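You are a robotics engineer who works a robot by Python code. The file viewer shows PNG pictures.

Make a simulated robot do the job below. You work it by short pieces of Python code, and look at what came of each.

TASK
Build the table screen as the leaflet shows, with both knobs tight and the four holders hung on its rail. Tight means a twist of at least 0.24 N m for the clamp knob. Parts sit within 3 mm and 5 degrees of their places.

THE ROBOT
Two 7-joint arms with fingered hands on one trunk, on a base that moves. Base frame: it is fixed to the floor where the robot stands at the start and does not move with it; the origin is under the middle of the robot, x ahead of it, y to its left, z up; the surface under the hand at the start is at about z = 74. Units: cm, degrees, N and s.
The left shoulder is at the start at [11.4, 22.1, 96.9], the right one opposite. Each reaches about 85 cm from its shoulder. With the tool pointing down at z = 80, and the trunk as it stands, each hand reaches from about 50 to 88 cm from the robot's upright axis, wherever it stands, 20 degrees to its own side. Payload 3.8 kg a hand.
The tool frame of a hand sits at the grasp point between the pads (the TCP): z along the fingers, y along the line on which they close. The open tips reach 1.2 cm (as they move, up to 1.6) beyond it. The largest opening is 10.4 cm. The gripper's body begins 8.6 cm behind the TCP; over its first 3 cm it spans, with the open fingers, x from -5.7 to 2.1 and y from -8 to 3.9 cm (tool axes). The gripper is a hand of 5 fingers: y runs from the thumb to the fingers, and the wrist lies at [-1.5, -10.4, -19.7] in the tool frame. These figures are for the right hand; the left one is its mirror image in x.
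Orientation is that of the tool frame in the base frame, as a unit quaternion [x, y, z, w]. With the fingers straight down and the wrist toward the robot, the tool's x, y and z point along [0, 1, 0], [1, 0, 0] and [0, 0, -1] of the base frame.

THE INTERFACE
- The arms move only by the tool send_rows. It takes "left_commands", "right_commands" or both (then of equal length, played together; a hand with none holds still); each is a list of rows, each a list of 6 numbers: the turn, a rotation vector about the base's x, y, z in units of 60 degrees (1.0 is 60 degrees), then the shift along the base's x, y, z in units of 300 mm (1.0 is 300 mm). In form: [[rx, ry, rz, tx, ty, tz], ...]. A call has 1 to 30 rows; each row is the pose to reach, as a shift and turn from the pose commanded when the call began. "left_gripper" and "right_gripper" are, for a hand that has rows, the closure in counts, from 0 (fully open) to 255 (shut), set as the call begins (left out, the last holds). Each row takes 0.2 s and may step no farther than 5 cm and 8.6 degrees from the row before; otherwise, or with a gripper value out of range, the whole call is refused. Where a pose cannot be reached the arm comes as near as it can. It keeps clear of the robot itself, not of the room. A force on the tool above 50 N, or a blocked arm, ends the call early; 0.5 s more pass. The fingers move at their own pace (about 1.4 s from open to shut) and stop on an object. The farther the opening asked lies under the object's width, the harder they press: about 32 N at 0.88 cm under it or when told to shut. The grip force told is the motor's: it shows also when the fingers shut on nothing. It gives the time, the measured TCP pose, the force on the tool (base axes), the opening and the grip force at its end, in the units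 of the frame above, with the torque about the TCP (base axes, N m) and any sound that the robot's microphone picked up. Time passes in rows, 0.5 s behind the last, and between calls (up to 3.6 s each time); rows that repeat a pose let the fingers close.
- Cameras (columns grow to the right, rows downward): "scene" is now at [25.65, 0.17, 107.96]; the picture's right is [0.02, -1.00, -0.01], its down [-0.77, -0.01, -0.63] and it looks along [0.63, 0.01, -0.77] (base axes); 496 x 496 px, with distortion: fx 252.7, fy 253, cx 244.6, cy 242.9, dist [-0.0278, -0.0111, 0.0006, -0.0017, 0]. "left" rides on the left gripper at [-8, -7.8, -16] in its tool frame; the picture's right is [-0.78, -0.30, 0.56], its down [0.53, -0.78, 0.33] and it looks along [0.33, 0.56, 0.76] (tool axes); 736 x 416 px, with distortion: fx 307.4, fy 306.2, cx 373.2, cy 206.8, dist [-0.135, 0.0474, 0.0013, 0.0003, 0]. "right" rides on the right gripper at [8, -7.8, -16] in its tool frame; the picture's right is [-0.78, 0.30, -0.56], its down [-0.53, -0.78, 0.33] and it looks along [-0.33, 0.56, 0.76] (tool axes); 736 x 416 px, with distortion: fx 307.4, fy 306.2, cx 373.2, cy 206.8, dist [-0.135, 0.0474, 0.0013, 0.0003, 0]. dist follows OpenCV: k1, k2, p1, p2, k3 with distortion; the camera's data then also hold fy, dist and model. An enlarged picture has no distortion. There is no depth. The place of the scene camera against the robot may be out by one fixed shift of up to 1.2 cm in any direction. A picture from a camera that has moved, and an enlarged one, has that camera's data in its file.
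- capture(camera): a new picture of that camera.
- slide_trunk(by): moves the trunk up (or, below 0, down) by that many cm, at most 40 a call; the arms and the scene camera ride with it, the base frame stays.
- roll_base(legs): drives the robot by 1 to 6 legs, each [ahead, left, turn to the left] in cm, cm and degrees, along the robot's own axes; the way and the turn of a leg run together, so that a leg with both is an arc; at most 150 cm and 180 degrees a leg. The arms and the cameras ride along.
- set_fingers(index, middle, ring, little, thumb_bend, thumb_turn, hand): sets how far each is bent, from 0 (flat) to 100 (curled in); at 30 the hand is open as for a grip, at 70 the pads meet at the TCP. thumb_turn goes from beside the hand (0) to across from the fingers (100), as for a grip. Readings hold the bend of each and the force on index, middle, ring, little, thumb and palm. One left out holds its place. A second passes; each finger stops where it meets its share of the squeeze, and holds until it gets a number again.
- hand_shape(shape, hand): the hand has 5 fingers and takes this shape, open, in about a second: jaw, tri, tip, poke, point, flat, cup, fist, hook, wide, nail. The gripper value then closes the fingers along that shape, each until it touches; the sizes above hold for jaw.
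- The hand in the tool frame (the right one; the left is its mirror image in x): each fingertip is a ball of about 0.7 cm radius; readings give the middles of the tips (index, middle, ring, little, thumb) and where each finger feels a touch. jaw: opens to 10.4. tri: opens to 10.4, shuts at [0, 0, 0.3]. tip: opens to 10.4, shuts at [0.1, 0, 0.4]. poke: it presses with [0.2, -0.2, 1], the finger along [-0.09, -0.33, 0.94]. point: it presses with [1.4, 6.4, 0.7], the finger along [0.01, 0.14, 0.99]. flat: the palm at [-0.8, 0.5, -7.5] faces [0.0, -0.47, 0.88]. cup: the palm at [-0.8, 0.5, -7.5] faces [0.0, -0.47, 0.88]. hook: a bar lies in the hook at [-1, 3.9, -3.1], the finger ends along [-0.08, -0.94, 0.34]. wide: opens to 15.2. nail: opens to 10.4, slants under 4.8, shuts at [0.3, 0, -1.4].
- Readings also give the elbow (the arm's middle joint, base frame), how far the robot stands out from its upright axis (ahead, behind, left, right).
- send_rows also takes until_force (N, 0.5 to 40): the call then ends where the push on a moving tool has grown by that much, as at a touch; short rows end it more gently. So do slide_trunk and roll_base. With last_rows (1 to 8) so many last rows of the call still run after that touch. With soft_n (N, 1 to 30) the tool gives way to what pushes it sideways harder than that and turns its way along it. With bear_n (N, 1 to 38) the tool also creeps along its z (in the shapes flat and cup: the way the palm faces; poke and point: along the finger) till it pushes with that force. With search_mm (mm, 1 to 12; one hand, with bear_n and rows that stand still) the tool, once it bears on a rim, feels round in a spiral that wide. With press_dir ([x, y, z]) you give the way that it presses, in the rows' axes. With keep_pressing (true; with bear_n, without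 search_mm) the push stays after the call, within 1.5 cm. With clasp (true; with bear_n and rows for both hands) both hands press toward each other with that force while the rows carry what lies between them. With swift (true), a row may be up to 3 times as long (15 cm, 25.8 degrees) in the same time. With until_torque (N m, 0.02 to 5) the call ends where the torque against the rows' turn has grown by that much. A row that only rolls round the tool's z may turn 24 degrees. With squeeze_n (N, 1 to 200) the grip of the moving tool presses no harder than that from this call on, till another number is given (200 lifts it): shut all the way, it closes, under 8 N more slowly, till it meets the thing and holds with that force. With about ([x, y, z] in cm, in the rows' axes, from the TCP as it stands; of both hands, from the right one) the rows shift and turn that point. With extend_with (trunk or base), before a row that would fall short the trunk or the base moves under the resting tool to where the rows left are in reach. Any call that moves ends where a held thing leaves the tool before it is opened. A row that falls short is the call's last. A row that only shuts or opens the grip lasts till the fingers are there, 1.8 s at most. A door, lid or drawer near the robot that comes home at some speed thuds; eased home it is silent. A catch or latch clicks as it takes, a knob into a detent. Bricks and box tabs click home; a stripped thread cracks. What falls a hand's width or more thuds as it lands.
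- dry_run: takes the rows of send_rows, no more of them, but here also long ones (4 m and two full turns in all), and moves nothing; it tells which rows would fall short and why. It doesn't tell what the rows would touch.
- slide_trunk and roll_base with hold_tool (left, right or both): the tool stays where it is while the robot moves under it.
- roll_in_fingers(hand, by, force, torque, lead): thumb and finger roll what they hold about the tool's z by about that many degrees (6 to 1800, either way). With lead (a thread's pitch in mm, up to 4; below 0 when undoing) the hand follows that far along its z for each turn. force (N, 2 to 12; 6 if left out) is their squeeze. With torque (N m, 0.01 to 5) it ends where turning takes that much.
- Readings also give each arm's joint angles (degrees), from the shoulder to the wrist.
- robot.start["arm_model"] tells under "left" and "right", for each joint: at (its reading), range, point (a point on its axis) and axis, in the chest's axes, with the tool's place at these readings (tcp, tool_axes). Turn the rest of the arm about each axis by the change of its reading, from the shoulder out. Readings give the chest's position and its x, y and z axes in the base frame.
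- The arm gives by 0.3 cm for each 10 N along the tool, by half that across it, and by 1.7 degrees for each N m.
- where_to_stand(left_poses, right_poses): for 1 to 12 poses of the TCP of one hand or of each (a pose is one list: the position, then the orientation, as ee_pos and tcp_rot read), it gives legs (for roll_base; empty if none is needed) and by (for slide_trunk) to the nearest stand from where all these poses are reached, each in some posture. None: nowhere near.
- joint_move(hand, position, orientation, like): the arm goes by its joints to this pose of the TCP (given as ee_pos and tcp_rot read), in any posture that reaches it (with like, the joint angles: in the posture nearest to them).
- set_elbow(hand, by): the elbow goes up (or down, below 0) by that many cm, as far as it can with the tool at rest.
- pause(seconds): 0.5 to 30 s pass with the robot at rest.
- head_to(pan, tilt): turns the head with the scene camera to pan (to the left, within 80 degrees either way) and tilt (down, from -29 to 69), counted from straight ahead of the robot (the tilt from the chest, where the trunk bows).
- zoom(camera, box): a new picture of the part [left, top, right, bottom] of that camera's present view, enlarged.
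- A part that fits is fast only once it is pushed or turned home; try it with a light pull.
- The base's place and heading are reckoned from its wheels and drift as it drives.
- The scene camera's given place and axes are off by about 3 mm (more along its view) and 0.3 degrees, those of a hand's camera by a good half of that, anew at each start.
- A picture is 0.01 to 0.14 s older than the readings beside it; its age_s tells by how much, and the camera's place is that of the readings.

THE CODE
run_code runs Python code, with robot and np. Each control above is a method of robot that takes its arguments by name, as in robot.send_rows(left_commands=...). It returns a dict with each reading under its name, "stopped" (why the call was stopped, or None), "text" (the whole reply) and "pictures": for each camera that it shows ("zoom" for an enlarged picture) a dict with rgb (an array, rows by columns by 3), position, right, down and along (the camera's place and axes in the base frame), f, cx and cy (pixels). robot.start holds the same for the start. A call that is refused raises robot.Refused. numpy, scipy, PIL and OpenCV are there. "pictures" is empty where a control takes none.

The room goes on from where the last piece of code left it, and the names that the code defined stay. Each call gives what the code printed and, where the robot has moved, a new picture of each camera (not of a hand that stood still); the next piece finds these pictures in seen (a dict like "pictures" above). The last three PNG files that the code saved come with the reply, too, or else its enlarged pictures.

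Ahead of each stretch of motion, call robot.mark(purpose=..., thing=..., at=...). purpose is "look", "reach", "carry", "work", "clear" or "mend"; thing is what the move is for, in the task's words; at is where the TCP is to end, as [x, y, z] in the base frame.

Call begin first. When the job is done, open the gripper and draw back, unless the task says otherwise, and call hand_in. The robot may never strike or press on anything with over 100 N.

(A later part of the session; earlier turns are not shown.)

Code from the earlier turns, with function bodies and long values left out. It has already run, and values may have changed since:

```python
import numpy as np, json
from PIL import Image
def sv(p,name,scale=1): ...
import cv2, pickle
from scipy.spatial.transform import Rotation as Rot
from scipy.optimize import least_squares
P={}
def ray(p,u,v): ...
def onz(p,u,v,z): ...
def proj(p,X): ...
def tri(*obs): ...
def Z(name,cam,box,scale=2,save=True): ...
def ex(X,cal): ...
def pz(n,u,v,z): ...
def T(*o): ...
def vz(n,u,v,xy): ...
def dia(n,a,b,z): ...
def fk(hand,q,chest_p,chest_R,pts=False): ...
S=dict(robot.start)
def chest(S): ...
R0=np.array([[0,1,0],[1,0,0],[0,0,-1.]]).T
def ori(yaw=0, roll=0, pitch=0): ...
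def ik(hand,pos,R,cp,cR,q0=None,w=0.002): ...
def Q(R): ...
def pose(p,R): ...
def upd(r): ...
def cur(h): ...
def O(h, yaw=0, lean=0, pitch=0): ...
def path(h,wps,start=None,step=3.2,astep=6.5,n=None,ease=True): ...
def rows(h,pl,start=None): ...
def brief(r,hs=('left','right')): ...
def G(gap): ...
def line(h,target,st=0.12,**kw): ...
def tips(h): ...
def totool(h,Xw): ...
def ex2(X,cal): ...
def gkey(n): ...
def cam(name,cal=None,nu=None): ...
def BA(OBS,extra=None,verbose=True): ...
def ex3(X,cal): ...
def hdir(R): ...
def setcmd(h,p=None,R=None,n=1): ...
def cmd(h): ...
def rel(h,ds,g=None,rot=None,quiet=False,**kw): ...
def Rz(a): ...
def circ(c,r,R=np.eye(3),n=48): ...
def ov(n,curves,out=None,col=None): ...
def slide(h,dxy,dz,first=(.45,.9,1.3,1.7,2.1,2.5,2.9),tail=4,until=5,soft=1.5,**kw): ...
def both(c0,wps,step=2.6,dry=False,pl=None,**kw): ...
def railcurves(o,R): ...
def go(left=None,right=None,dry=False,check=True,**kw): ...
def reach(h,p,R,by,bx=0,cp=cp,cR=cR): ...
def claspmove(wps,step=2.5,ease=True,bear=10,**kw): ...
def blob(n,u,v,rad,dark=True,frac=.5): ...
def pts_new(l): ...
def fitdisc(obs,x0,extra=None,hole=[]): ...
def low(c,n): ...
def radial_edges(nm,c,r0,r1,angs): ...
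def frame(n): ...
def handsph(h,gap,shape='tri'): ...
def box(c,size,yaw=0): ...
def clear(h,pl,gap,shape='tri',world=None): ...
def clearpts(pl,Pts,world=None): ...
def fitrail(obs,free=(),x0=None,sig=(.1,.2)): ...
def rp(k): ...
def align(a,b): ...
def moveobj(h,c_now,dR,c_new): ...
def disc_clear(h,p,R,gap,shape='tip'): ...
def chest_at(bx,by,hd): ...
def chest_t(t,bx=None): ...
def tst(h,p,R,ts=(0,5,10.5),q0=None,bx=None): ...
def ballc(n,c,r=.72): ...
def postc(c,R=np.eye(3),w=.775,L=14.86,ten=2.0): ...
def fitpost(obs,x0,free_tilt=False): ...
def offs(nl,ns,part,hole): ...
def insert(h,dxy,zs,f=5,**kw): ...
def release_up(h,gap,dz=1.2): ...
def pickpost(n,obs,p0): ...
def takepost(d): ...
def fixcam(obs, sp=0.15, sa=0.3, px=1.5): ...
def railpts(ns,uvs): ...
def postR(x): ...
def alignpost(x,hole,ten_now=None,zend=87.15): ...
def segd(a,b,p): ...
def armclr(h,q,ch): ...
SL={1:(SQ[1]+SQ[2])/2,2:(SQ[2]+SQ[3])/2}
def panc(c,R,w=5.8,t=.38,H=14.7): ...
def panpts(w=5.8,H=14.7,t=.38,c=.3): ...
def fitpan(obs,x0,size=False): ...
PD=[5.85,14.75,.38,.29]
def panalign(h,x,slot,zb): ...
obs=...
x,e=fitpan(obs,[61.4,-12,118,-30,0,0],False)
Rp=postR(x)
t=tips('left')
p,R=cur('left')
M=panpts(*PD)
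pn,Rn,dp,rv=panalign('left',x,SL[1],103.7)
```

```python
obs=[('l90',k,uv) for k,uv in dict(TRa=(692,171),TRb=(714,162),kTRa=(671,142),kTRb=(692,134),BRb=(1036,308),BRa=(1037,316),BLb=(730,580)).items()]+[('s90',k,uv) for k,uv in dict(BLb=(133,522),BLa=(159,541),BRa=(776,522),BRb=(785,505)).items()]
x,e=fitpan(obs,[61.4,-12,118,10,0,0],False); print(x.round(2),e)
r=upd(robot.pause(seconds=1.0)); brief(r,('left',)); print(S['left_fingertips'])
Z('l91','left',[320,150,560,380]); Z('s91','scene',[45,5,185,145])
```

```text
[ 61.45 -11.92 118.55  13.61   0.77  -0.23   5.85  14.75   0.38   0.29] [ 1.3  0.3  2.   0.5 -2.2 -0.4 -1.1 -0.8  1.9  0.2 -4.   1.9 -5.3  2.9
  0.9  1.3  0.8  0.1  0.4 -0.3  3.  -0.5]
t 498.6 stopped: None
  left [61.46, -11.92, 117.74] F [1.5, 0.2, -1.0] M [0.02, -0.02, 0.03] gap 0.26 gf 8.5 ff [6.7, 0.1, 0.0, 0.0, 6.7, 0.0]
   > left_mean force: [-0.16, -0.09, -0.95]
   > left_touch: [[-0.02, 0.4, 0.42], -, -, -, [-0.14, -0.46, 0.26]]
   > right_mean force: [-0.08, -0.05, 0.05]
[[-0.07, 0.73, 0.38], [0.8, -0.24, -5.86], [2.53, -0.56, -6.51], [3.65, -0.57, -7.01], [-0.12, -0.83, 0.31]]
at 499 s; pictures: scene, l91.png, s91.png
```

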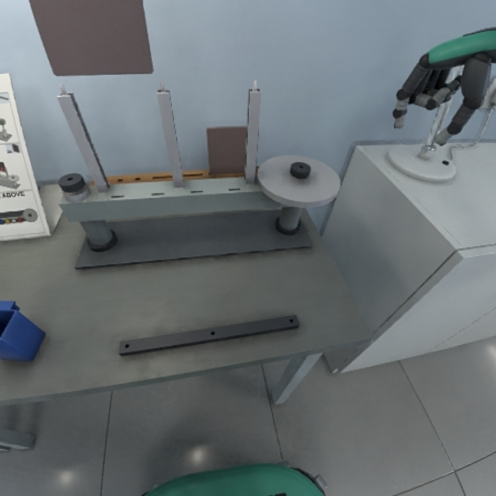

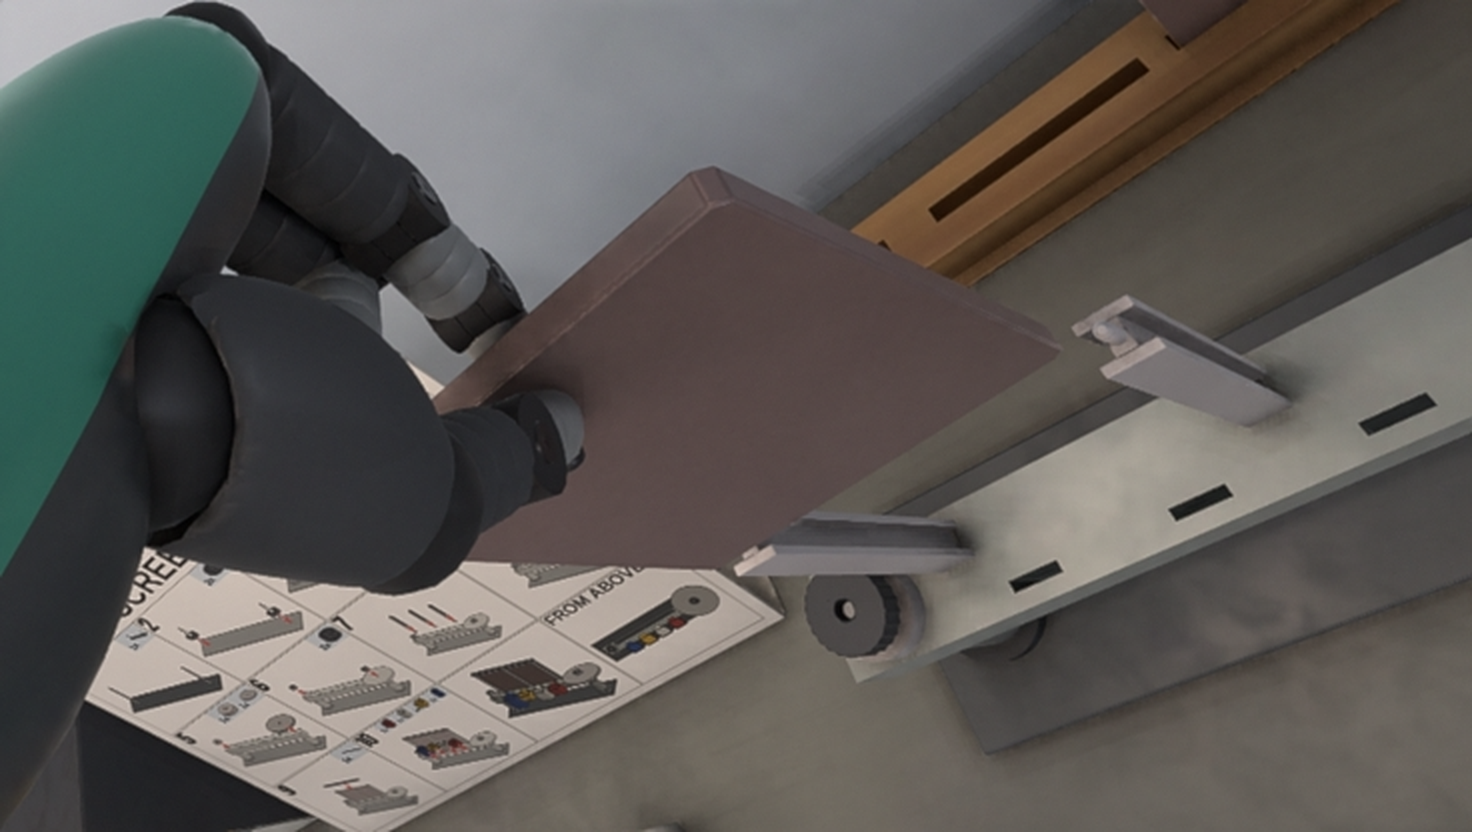

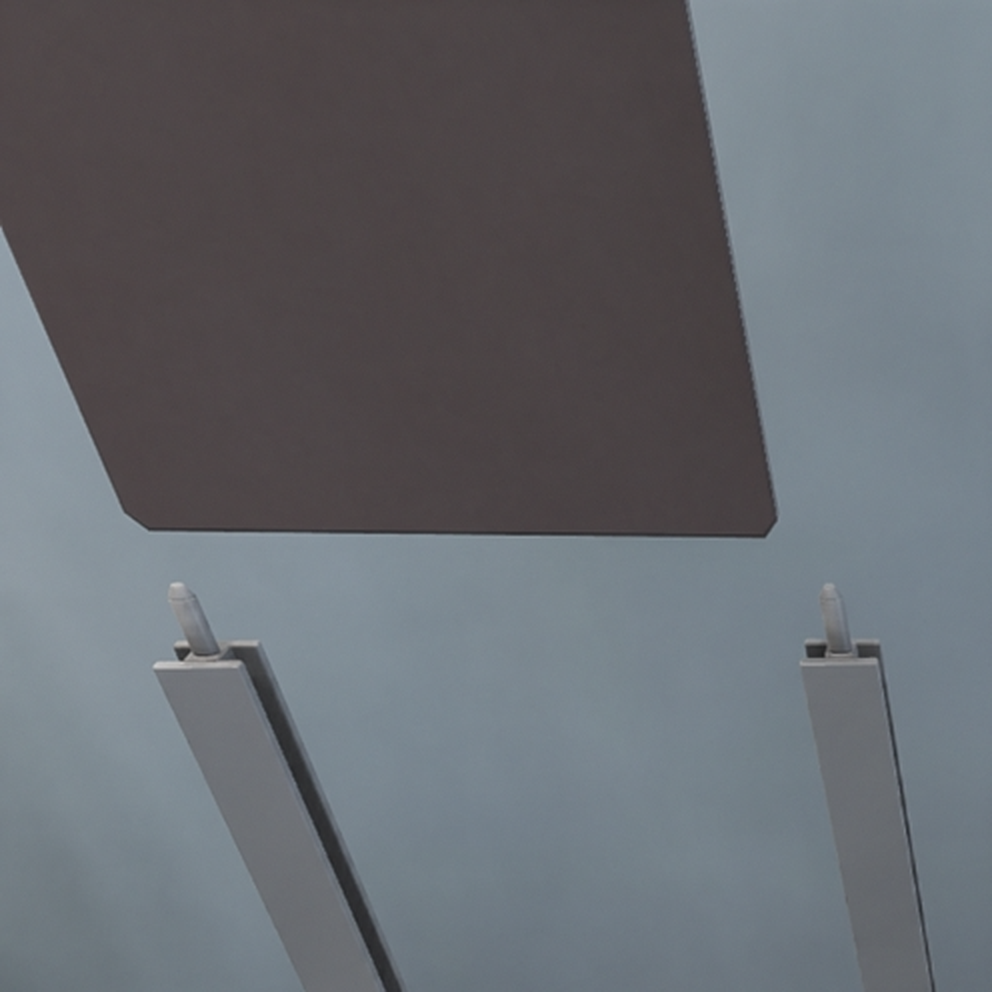

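```python
def panmask(n):
    im=cv2.GaussianBlur(P[n]['rgb'].astype(np.float32),(0,0),1.5); r_,g_,b_=im[...,0],im[...,1],im[...,2]
    if n[0]=='s':
        m=(r_>b_-6)&(r_>g_+1); wall=(b_>r_+14)
    else:
        m=(r_>g_+6)&(r_<g_*1.32)&(np.abs(g_-b_)<9); wall=(b_>r_+3)&(g_>95)
    return m,wall
def pancontour(n,x):
    m,wall=panmask(n); m=cv2.morphologyEx(m.astype('uint8'),cv2.MORPH_OPEN,np.ones((5,5),'uint8'))
    uv=proj(cam(n),[x[:3]+postR(x)@np.array([0,-1.5,-11.5 if n[0]=='s' else -6.])])[0].round().astype(int)
    nl,lab=cv2.connectedComponents(m); m=(lab==lab[uv[1],uv[0]]).astype('uint8')
    c=max(cv2.findContours(m,cv2.RETR_EXTERNAL,cv2.CHAIN_APPROX_NONE)[0],key=len)[:,0,:].astype(float)
    H_,W_=m.shape; c=c[::6]; t=np.roll(c,-2,0)-np.roll(c,2,0); t/=np.linalg.norm(t,axis=1,keepdims=True)+1e-9; nn=np.c_[-t[:,1],t[:,0]]
    g=cv2.GaussianBlur(P[n]['rgb'].astype(np.float32).mean(2),(0,0),1.0); out=[]
    from scipy.ndimage import map_coordinates
    for p_,n_ in zip(c,nn):
        if min(p_[0],p_[1],W_-p_[0],H_-p_[1])<22: continue
        q=(p_+n_*16).astype(int)
        if m[q[1],q[0]]: n_=-n_; q=(p_+n_*16).astype(int)
        if not wall[q[1],q[0]]: continue
        s=np.arange(-5,10,.25); pr=map_coordinates(g,[p_[1]+s*n_[1],p_[0]+s*n_[0]],order=1); d=np.gradient(pr); i=d.argmax()
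        if d[i]>.4: out.append(p_+s[i]*n_)
    return np.array(out)
def pansil(n,x):
    V=np.array(list(panpts(*PD).values())); uv=proj(cam(n),x[:3]+V@postR(x).T)
    return uv[cv2.convexHull(uv.astype(np.float32),returnPoints=False)[:,0]]
def sdist(poly,pts):
    a=poly; b=np.roll(poly,-1,0); t=b-a; nn=np.c_[t[:,1],-t[:,0]]; nn/=np.linalg.norm(nn,axis=1,keepdims=True)+1e-9
    nn*=np.sign(((a-poly.mean(0))*nn).sum(1))[:,None]
    return (((pts[:,None]-a[None])*nn[None]).sum(2)).max(1)
def trackpan(ns,x0,show=False):
    C={n:pancontour(n,x0) for n in ns}
    def res(x): return np.concatenate([sdist(pansil(n,x),C[n]) for n in ns]+[(x-x0[:6])*[1,1,1,.02,.1,.1]])
    s=least_squares(res,x0[:6],loss='soft_l1',f_scale=2)
    s=least_squares(res,s.x,loss='cauchy',f_scale=2)
    if show:
        for n in ns:
            im=P[n]['rgb'].astype('uint8').copy(); cv2.polylines(im,[pansil(n,s.x).round().astype(np.int32)],True,(0,255,0),1)
            for q in C[n]: cv2.circle(im,tuple(int(v) for v in q),2,(255,0,0),-1)
            Image.fromarray(im).save(n+'_t.png')
    return s.x,[len(C[n]) for n in ns],round(float(np.median(np.abs(s.fun))),2)
print(trackpan(['l90','s90'],x[:6]))
x91=trackpan(['l91','s91'],x[:6],True); print(x91)
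```

```text
(array([ 61.492, -11.884, 118.504,  13.654,   0.936,  -0.444]), [54, 231], 0.2)
(array([ 61.523, -11.787, 118.492,   6.285,   1.284,   0.125]), [44, 231], 0.28)
at 499 s; pictures: l91_t.png, s91_t.png
```

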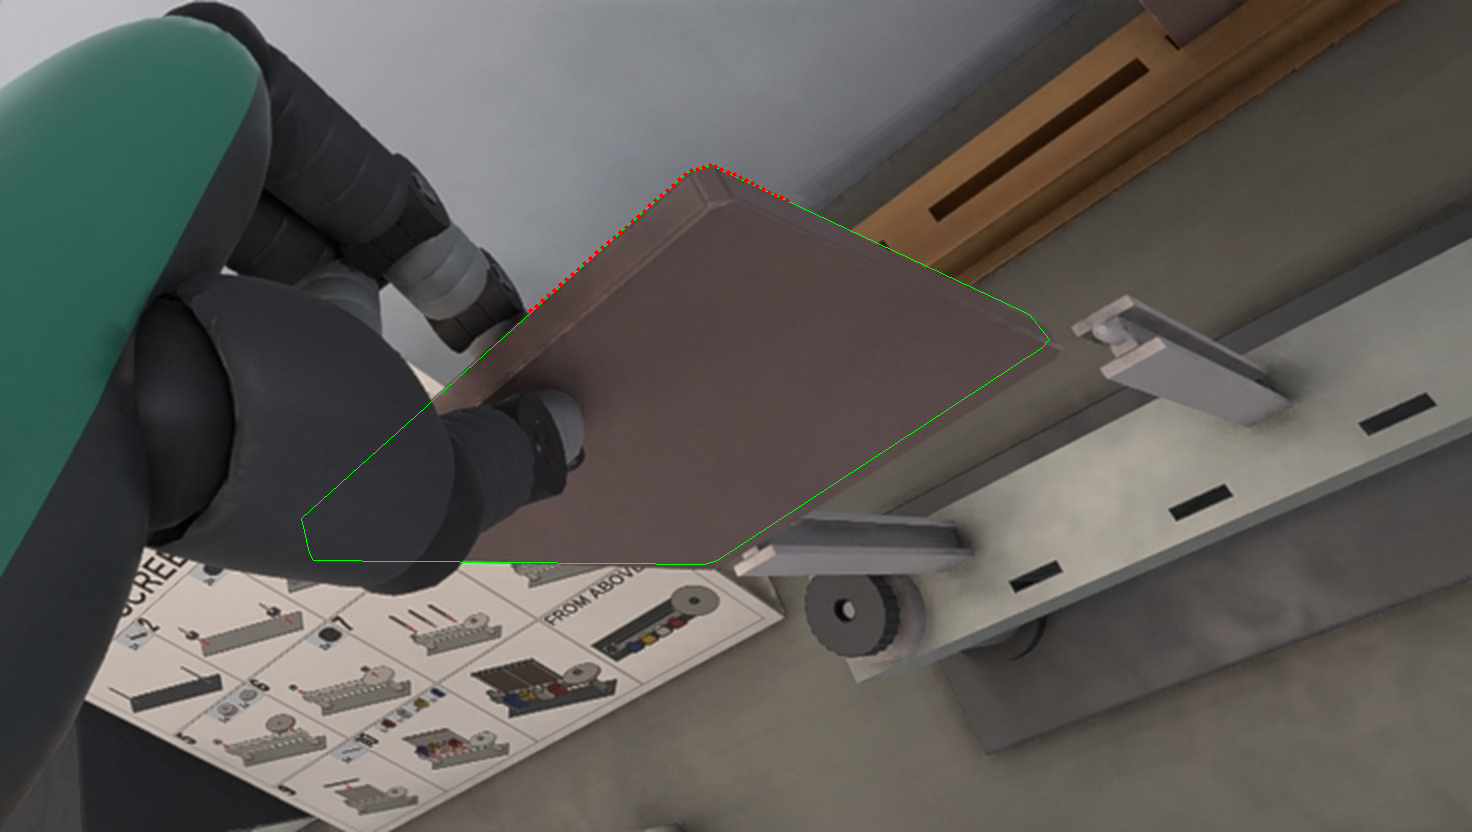

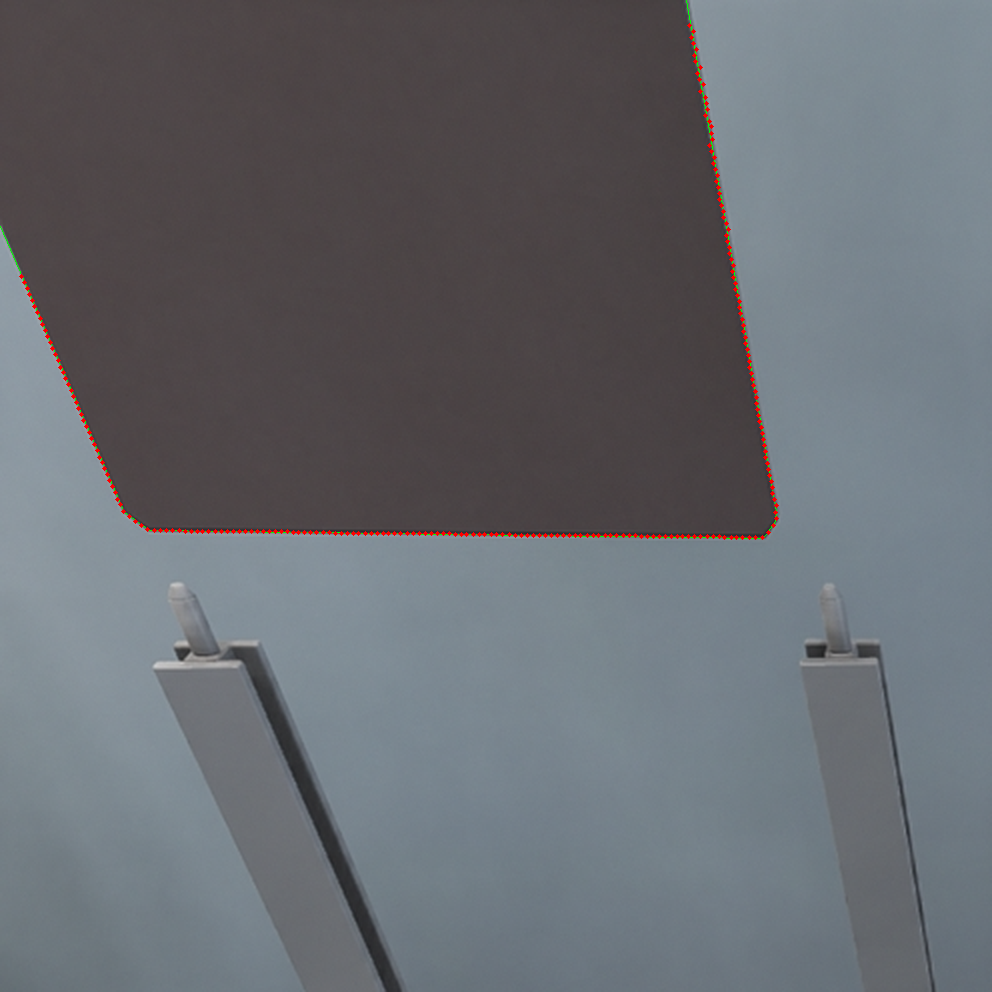

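```python
xx=x91[0]
for i in range(3):
    r=upd(robot.pause(seconds=0.7))
    Z('l92','left',[320,150,560,380],save=False); Z('s92','scene',[45,5,185,145],save=False)
    xx,n_,e_=trackpan(['l92','s92'],xx,i==2); print(S['time_s'],xx.round(2),n_,e_,S['left_fingertips'][0],S['left_fingertips'][4],S['left_finger_gap'],S['left_finger forces'])
```

```text
499.3 [ 61.51 -11.78 118.48   6.52   1.44  -0.05] [43, 230] 0.38 [-0.07, 0.73, 0.38] [-0.12, -0.83, 0.31] 0.26 [6.6, 0.0, 0.0, 0.0, 6.6, 0.0]
500.0 [ 61.51 -11.78 118.49   6.51   1.41  -0.01] [44, 232] 0.36 [-0.07, 0.73, 0.38] [-0.12, -0.83, 0.31] 0.26 [6.5, 0.1, 0.1, 0.0, 6.6, 0.1]
500.7 [ 61.51 -11.78 118.49   6.46   1.42   0.  ] [44, 231] 0.35 [-0.07, 0.73, 0.38] [-0.12, -0.83, 0.31] 0.26 [6.6, 0.1, 0.0, 0.1, 6.6, 0.0]
at 501 s; pictures: scene, l92_t.png, s92_t.png
```

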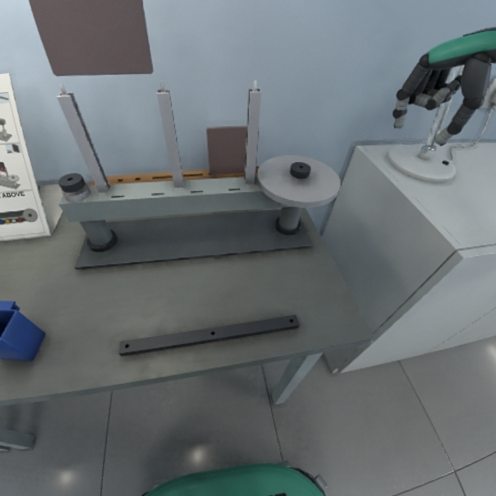

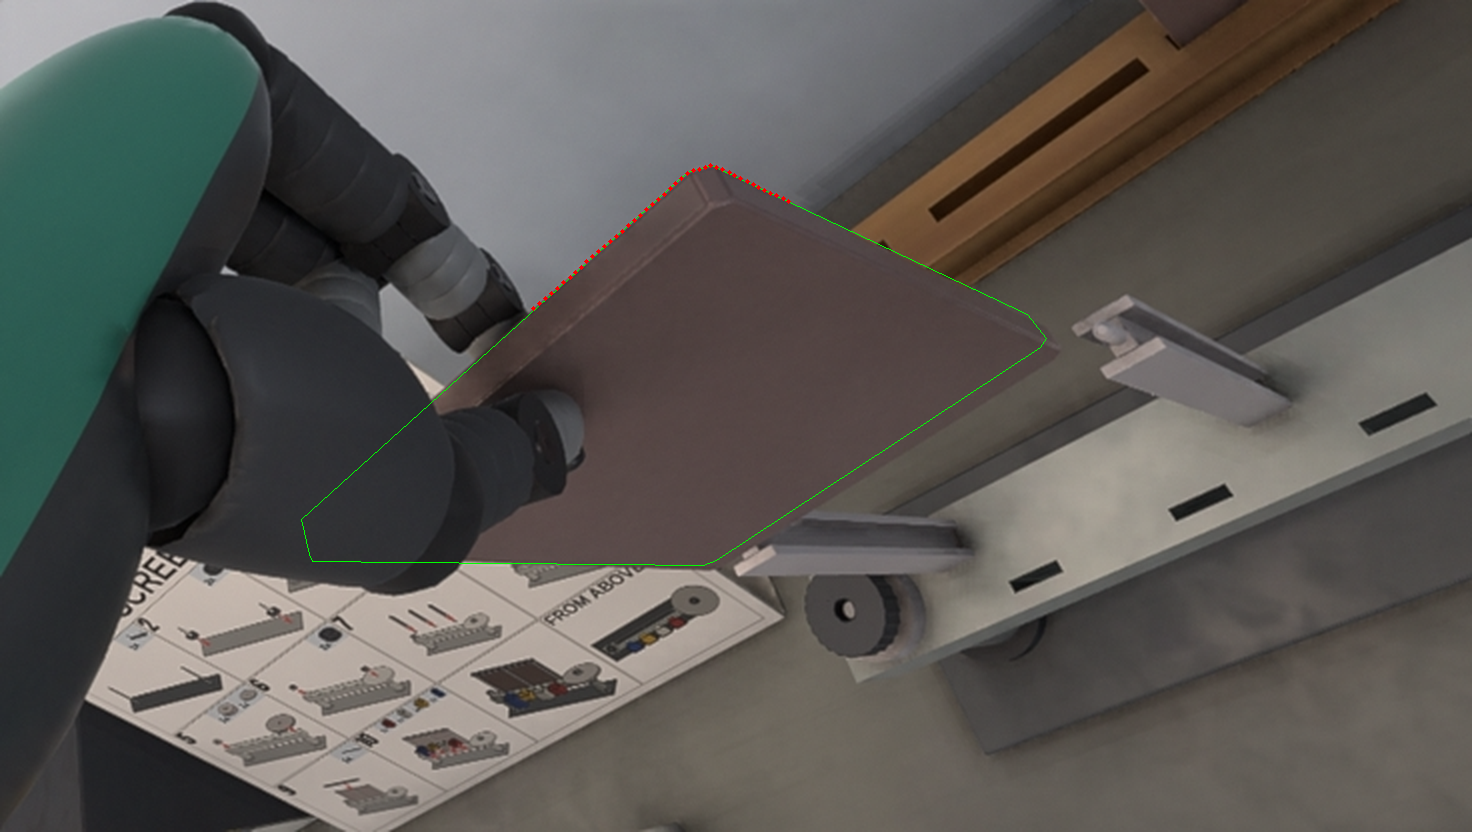

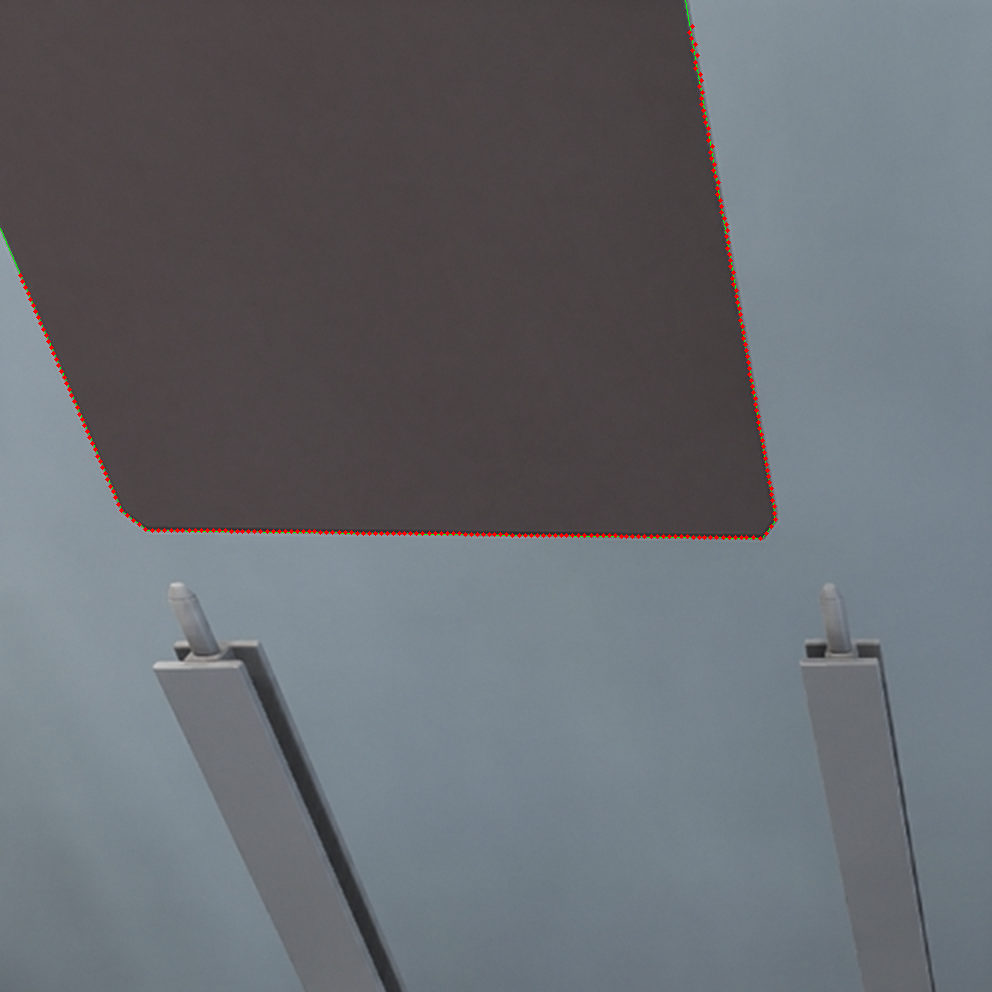

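```python
Z('l93','left',[435,215,575,335]); Z('s93a','scene',[45,60,100,115]); Z('s93b','scene',[130,55,185,110])
```

```text
at 501 s; pictures: l93.png, s93a.png, s93b.png
```

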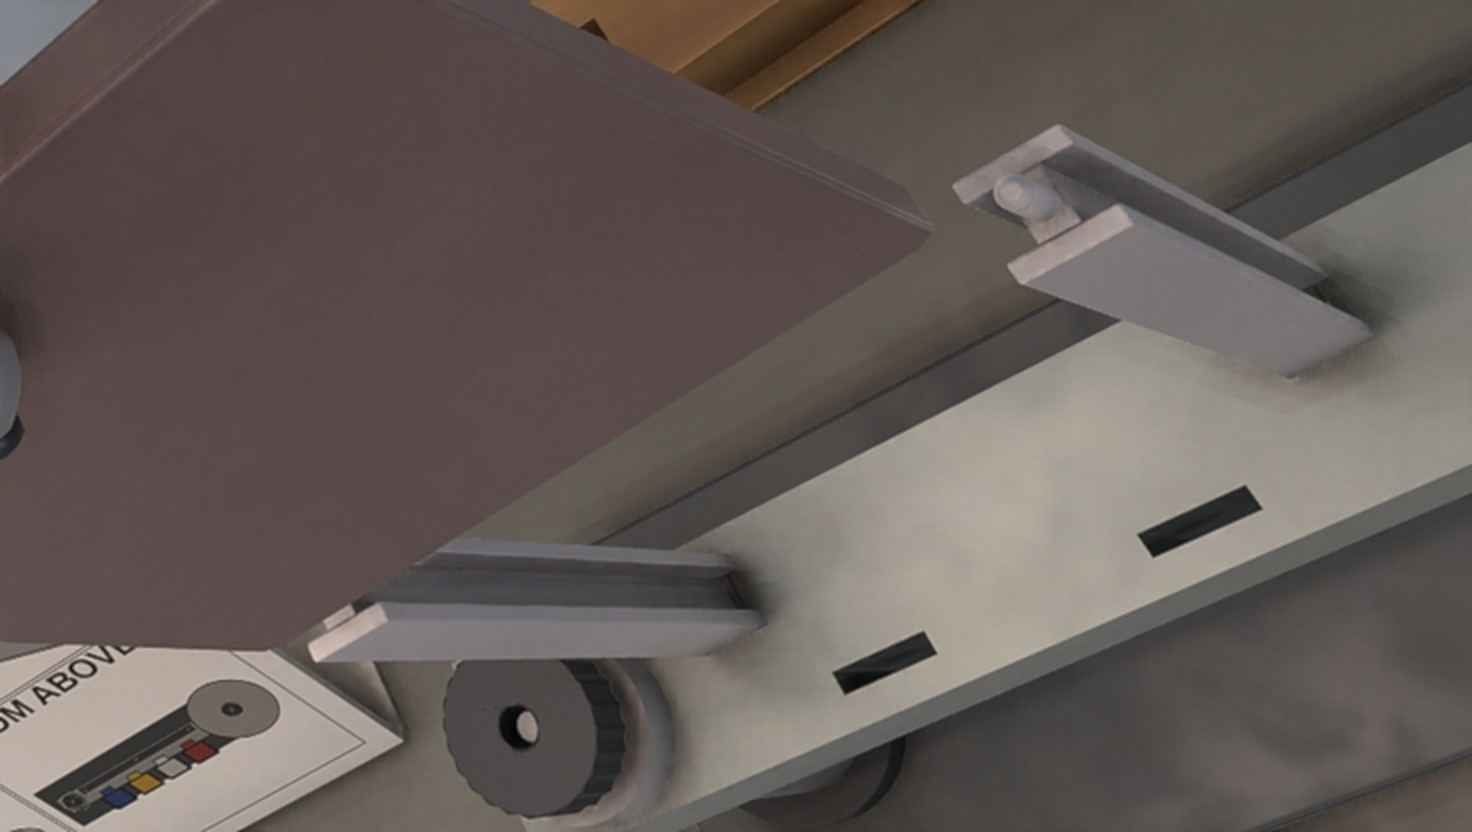

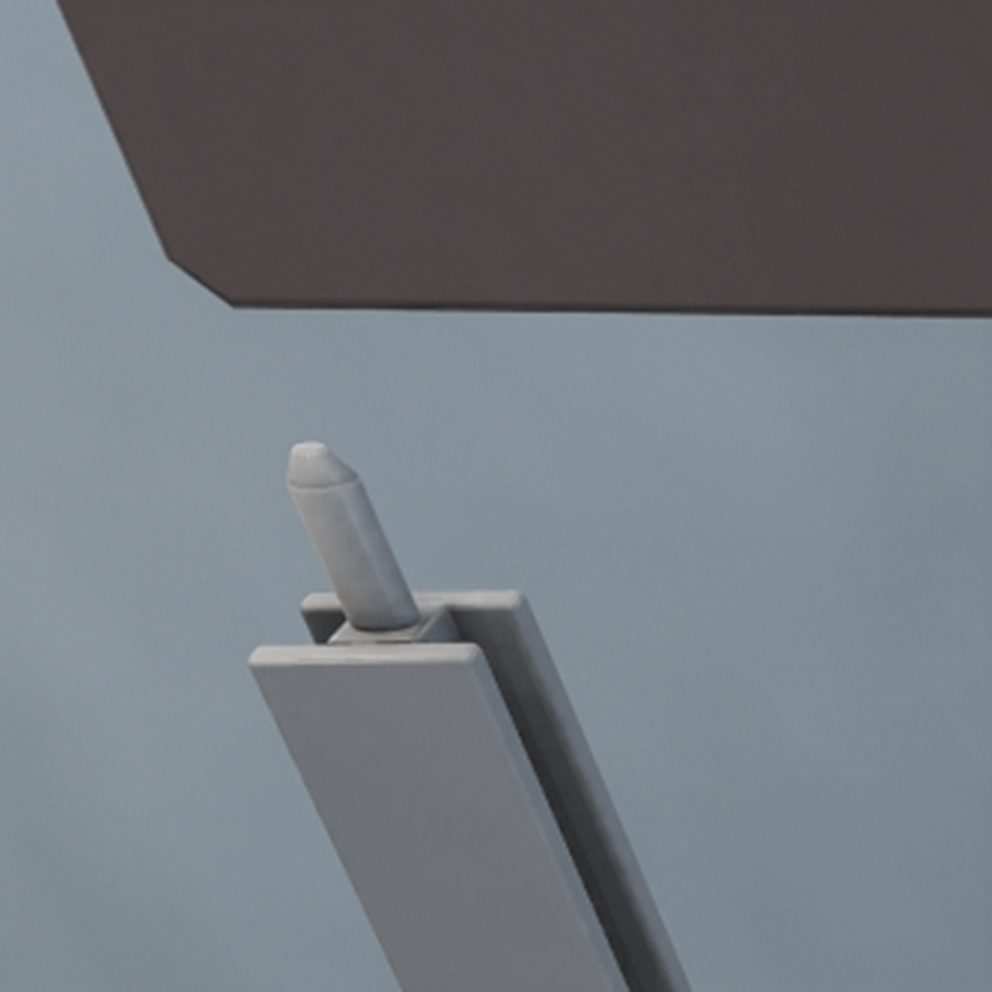

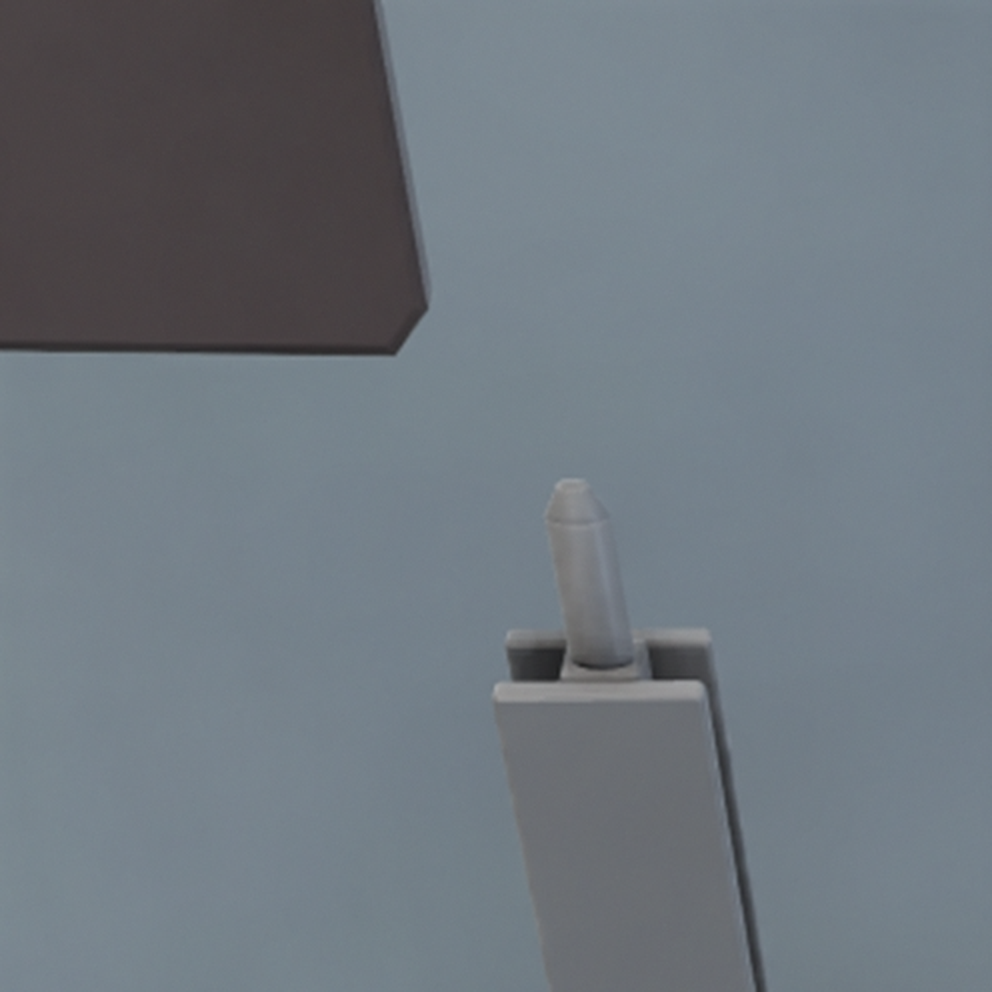

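```python
Q={}
for k,a,s,b in (('p2FL',(1021,284),'s93b',(494,700)),('p2FR',(1131,222),'s93b',(703,698)),('p2BL',(952,187),'s93b',(508,632)),('p2BR',(1059,125),'s93b',(709,630)),('p2tip',(1011,189),'s93b',(571,482)),('p1FL',(318,662),'s93a',(249,665)),('p1FR',(388,620),'s93a',(472,663)),
  ('BRb',(934,230),'s93b',(426,310)),('BRa',(921,243),'s93b',(395,353)),('BLb',(270,650),'s93a',(168,259)),('BLa',(288,643),'s93a',(234,307))):
    Q[k],e=T(('l93',)+a,(s,)+b); print(k,Q[k].round(2),e)
c2=(Q['p2FL']+Q['p2FR']+Q['p2BL']+Q['p2BR'])/4; c1=(Q['p1FL']+Q['p1FR'])/2+Rz(2.37)@[.77,0,0]
print('posts',c1,c2,'yaw',np.degrees(np.arctan2(c2[0]-c1[0],c1[1]-c2[1])),np.linalg.norm(c2-c1))
v=Q['BLb']-Q['BRb']; print('panel width',np.linalg.norm(v),'yaw',np.degrees(np.arctan2(-v[0],v[1])),'roll',np.degrees(np.arcsin(v[2]/np.linalg.norm(v))))
v=Q['BLa']-Q['BRa']; print(np.linalg.norm(v),'yaw',np.degrees(np.arctan2(-v[0],v[1])),'roll',np.degrees(np.arcsin(v[2]/np.linalg.norm(v))))
print('bottom front mid',(Q['BLa']+Q['BRa'])/2,(Q['BLb']+Q['BRb'])/2)
obs=[('l93',k,uv) for k,uv in dict(BRb=(934,230),BRa=(921,243),BLb=(270,650),BLa=(288,643),kBRb=(900,183)).items()]+[('l92',k,uv) for k,uv in dict(TRa=(709,207),TRb=(732,198),kTRa=(691,172),kTRb=(712,165)).items()]+[('s93b','BRb',(426,310)),('s93b','BRa',(395,353)),('s93a','BLb',(168,259)),('s93a','BLa',(234,307))]
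x,e=fitpan(obs,xx,True); print(x.round(2),e)
```

```text
p2FL [ 60.87 -17.47 101.56] [0.04, 0.04]
p2FR [ 60.97 -19.02 101.55] [0.03, 0.03]
p2BL [ 62.4  -17.39 101.58] [0.03, 0.03]
p2BR [ 62.48 -18.95 101.59] [0.04, 0.04]
p2tip [ 61.68 -18.22 102.8 ] [0.06, 0.06]
p1FL [ 60.31  -5.03 101.55] [0.04, 0.04]
p1FR [ 60.44  -6.57 101.54] [0.02, 0.02]
BRb [ 61.34 -17.43 103.98] [0.03, 0.03]
BRa [ 61.35 -17.15 103.71] [0.03, 0.03]
BLb [ 60.18  -5.89 104.21] [0.09, 0.09]
BLa [ 60.23  -6.12 103.92] [0.04, 0.04]
posts [ 61.146  -5.771 101.545] [ 61.678 -18.209 101.569] yaw 2.450308829910648 12.448553205942305
panel width 11.599180195358302 yaw 5.760587696430682 roll 1.1055229019814783
11.087142489841327 yaw 5.7650275878909625 roll 1.1105912986584845
bottom front mid [ 60.791 -11.635 103.815] [ 60.763 -11.663 104.093]
[ 61.53 -11.86 118.55   5.75   1.04   1.61   5.83  14.73   0.36   0.28] [-3.1  1.  -1.6  3.9 -8.6  4.5 -2.8  3.6 -3.8  2.4 -0.3 -1.5  0.6  0.9
 -1.3  0.1  1.   0.7  3.6 -1.   2.8  0.8  4.1  0.7  1.  -0.5]
at 501 s; pictures: none, as the robot has not moved
```

```python
robot.mark(purpose='carry',thing='left panel',at=[61.4,-12.0,100.6])
GRV={1:(c1+c2)/2}
def panstep(h,bot,yaw,roll,tilt,tgt,zb,n1=4,n2=3,f=3.0):
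    dR=Rz(2.43)@(Rot.from_rotvec(np.radians([roll,tilt,0])).as_matrix()@Rz(yaw)).T; p,R=cur(h); rv=np.degrees(Rot.from_matrix(dR).as_rotvec())
    z1=max(zb,min(bot[2]-.3,103.1)); d1=np.r_[tgt[:2],z1]+dR@(p-bot)-p; print('d',d1.round(2),'rot',rv.round(2))
    ds=[d1*(i+1)/n1 for i in range(n1)]; rs=[rv*(i+1)/n1 for i in range(n1)]
    if z1>zb: ds+=[d1+[0,0,(zb-z1)*(i+1)/n2] for i in range(n2)]; rs+=[rv]*n2
    return rel(h,ds,rot=rs,until_force=f)
bot=(Q['BLa']+Q['BRa'])/2+Rz(5.76)@[.35,0,0]
r=panstep('left',bot,5.76,1.1,1.0,GRV[1],102.05)
Z('l94','left',[435,215,575,335]); Z('s94a','scene',[45,60,100,115]); Z('s94b','scene',[130,55,185,110])
```

```text
d [ 0.03 -0.13 -0.71] rot [-1.13 -0.97 -3.33]
t 502.6 stopped: None
  left [61.52, -12.02, 116.0] F [-1.0, 0.1, -0.9] M [-0.02, 0.05, 0.0] gap 0.24 gf 7.8 ff [5.6, 0.0, 0.0, 0.0, 5.5, 0.0]
   > left_touch: [[-0.07, 0.37, 0.29], -, -, -, [0.13, -0.38, 0.26]]
   > left joints allow a turn about the tool's z of: [80.0, -70.0]
at 503 s; pictures: scene, left, l94.png, s94a.png, s94b.png
```

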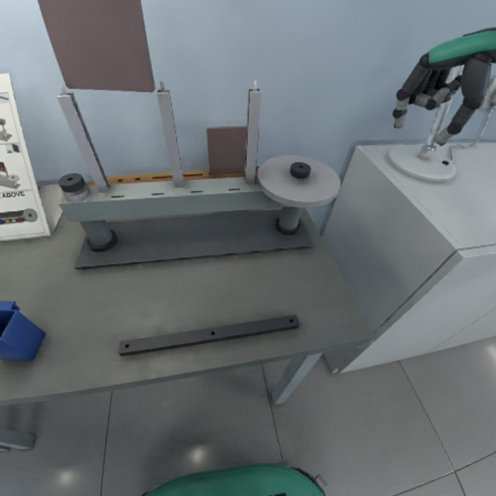

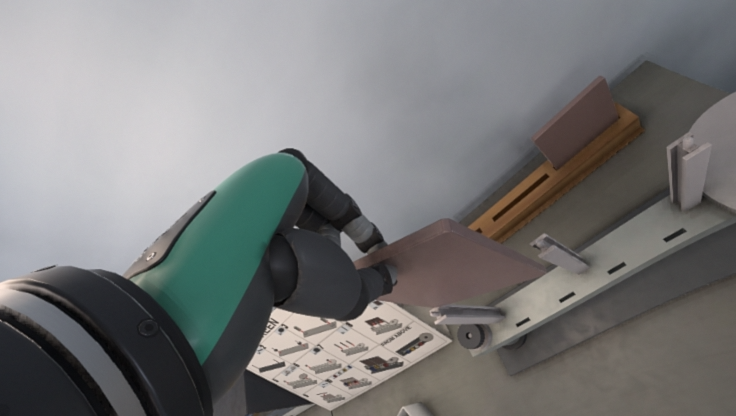

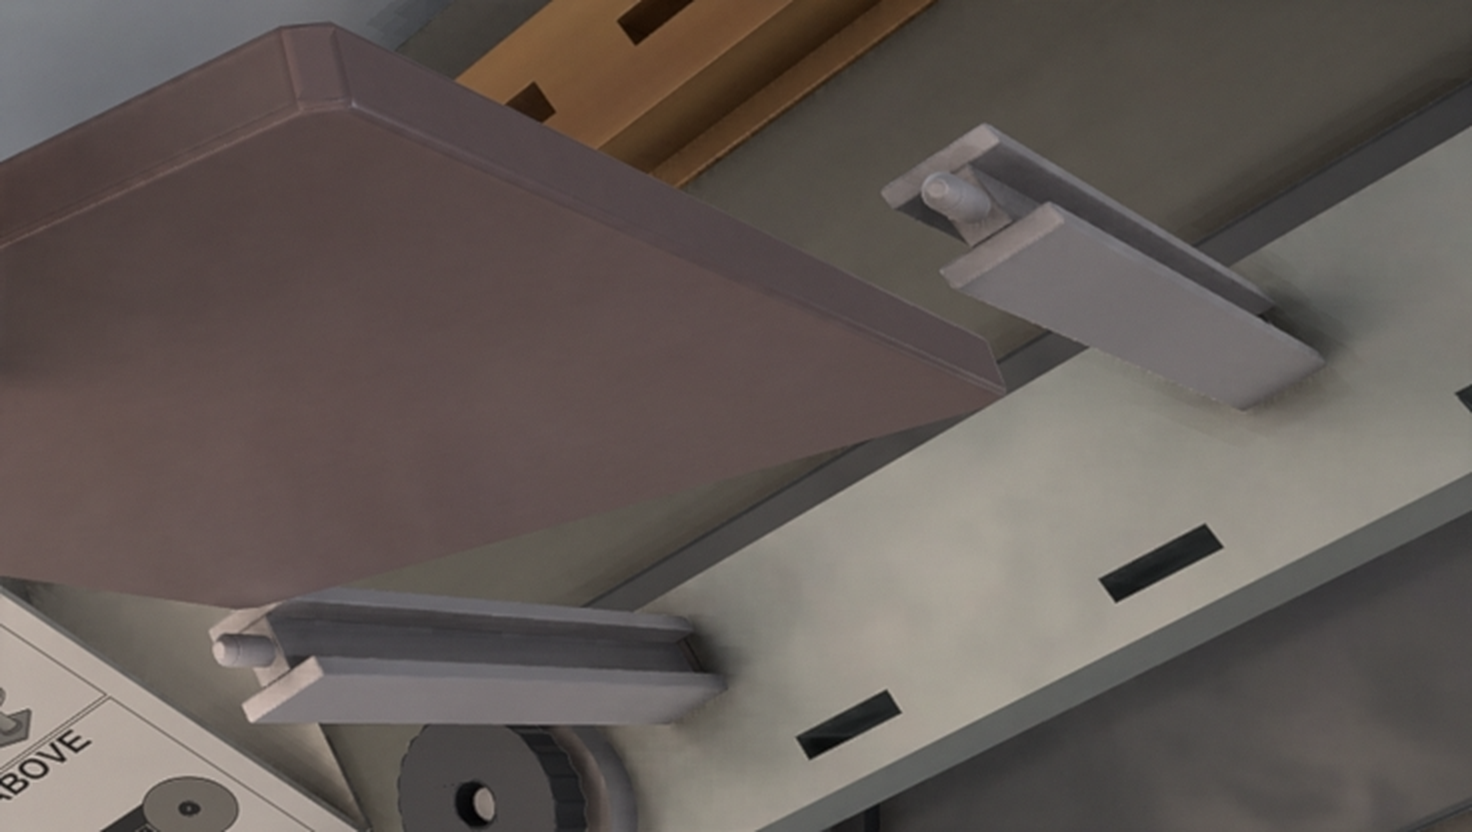

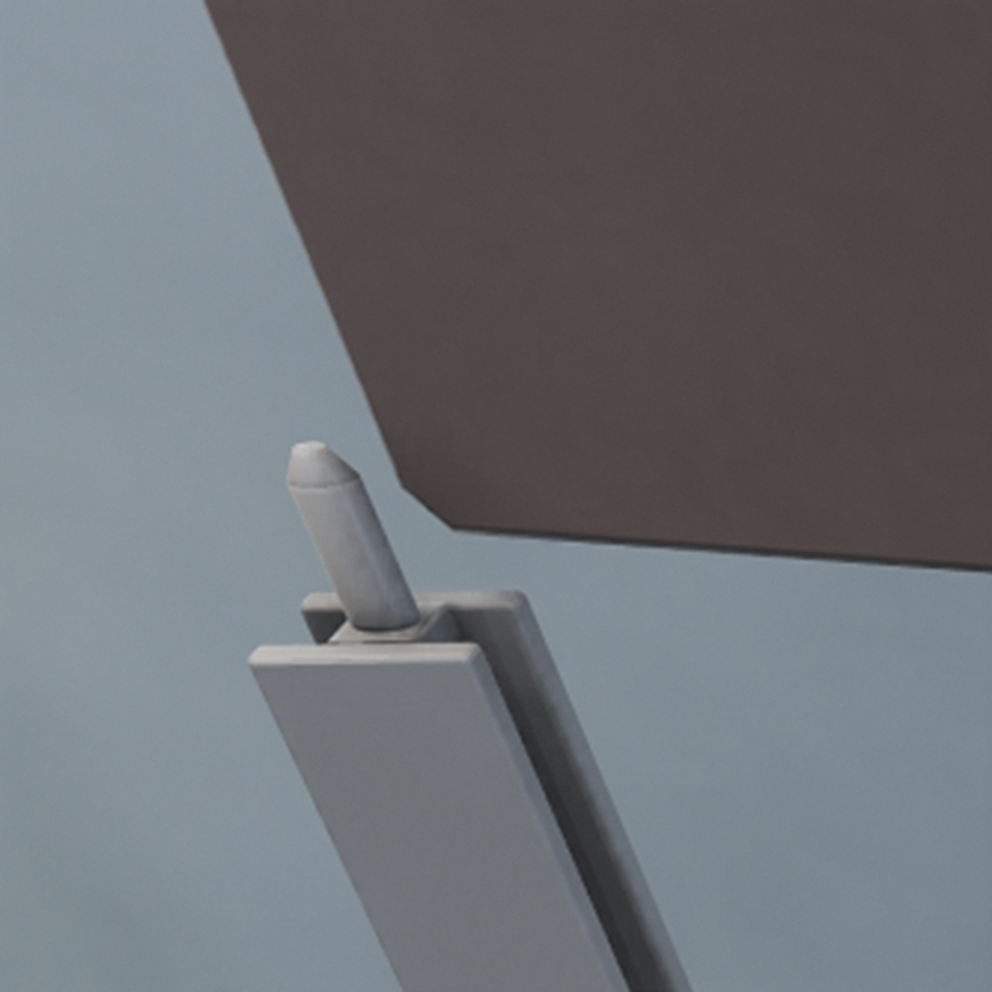

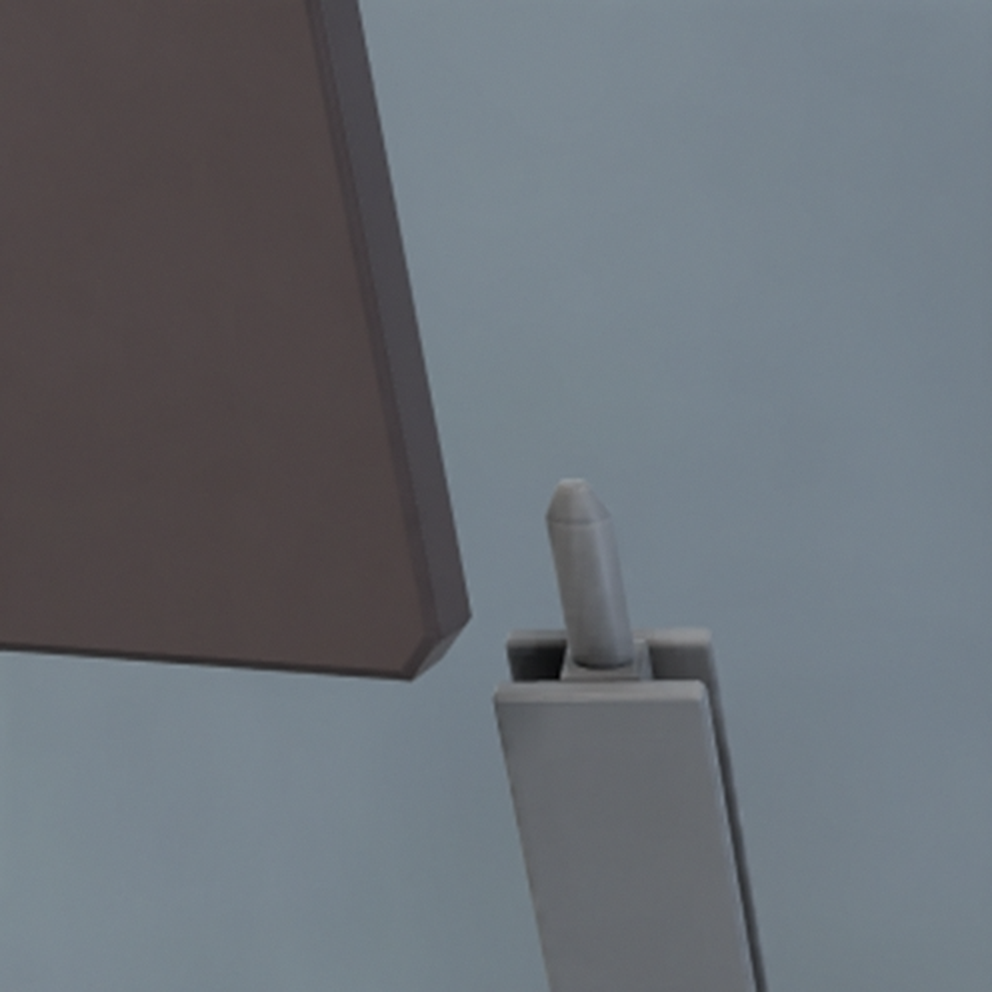

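```python
print(S['left_fingertips'][0],S['left_fingertips'][4])
def look(tag,x0,show=False):
    Z('l'+tag,'left',[320,150,560,380],save=False); Z('s'+tag,'scene',[45,5,185,145],save=False)
    return trackpan(['l'+tag,'s'+tag],x0,show)
xx=np.array([61.5,-12,116.8,-15,0,0.]); xx,n_,e_=look('95',xx); print(xx.round(2),n_,e_)
for i in range(2):
    r=upd(robot.pause(seconds=0.7))
    xx,n_,e_=look('95',xx,i==1); print(S['time_s'],xx.round(2),n_,e_,S['left_fingertips'][0],S['left_fingertips'][4],S['left_finger_gap'],S['left_finger forces'])
```

```text
[-0.2, 0.47, 0.27] [0.22, -0.64, 0.24]
[ 61.58 -11.8  116.83 -12.43   0.28   2.52] [40, 274] 0.22
503.3 [ 61.56 -11.83 116.81 -11.42   0.34   1.48] [42, 277] 0.23 [-0.18, 0.63, 0.29] [0.06, -0.75, 0.3] 0.12 [6.3, 0.1, 0.0, 0.0, 6.3, 0.1]
504.0 [ 61.54 -11.85 116.8  -10.18   0.     0.86] [42, 280] 0.23 [-0.18, 0.63, 0.29] [0.06, -0.75, 0.3] 0.11 [6.6, 0.0, 0.0, 0.0, 6.6, 0.0]
at 504 s; pictures: scene, l95_t.png, s95_t.png
```

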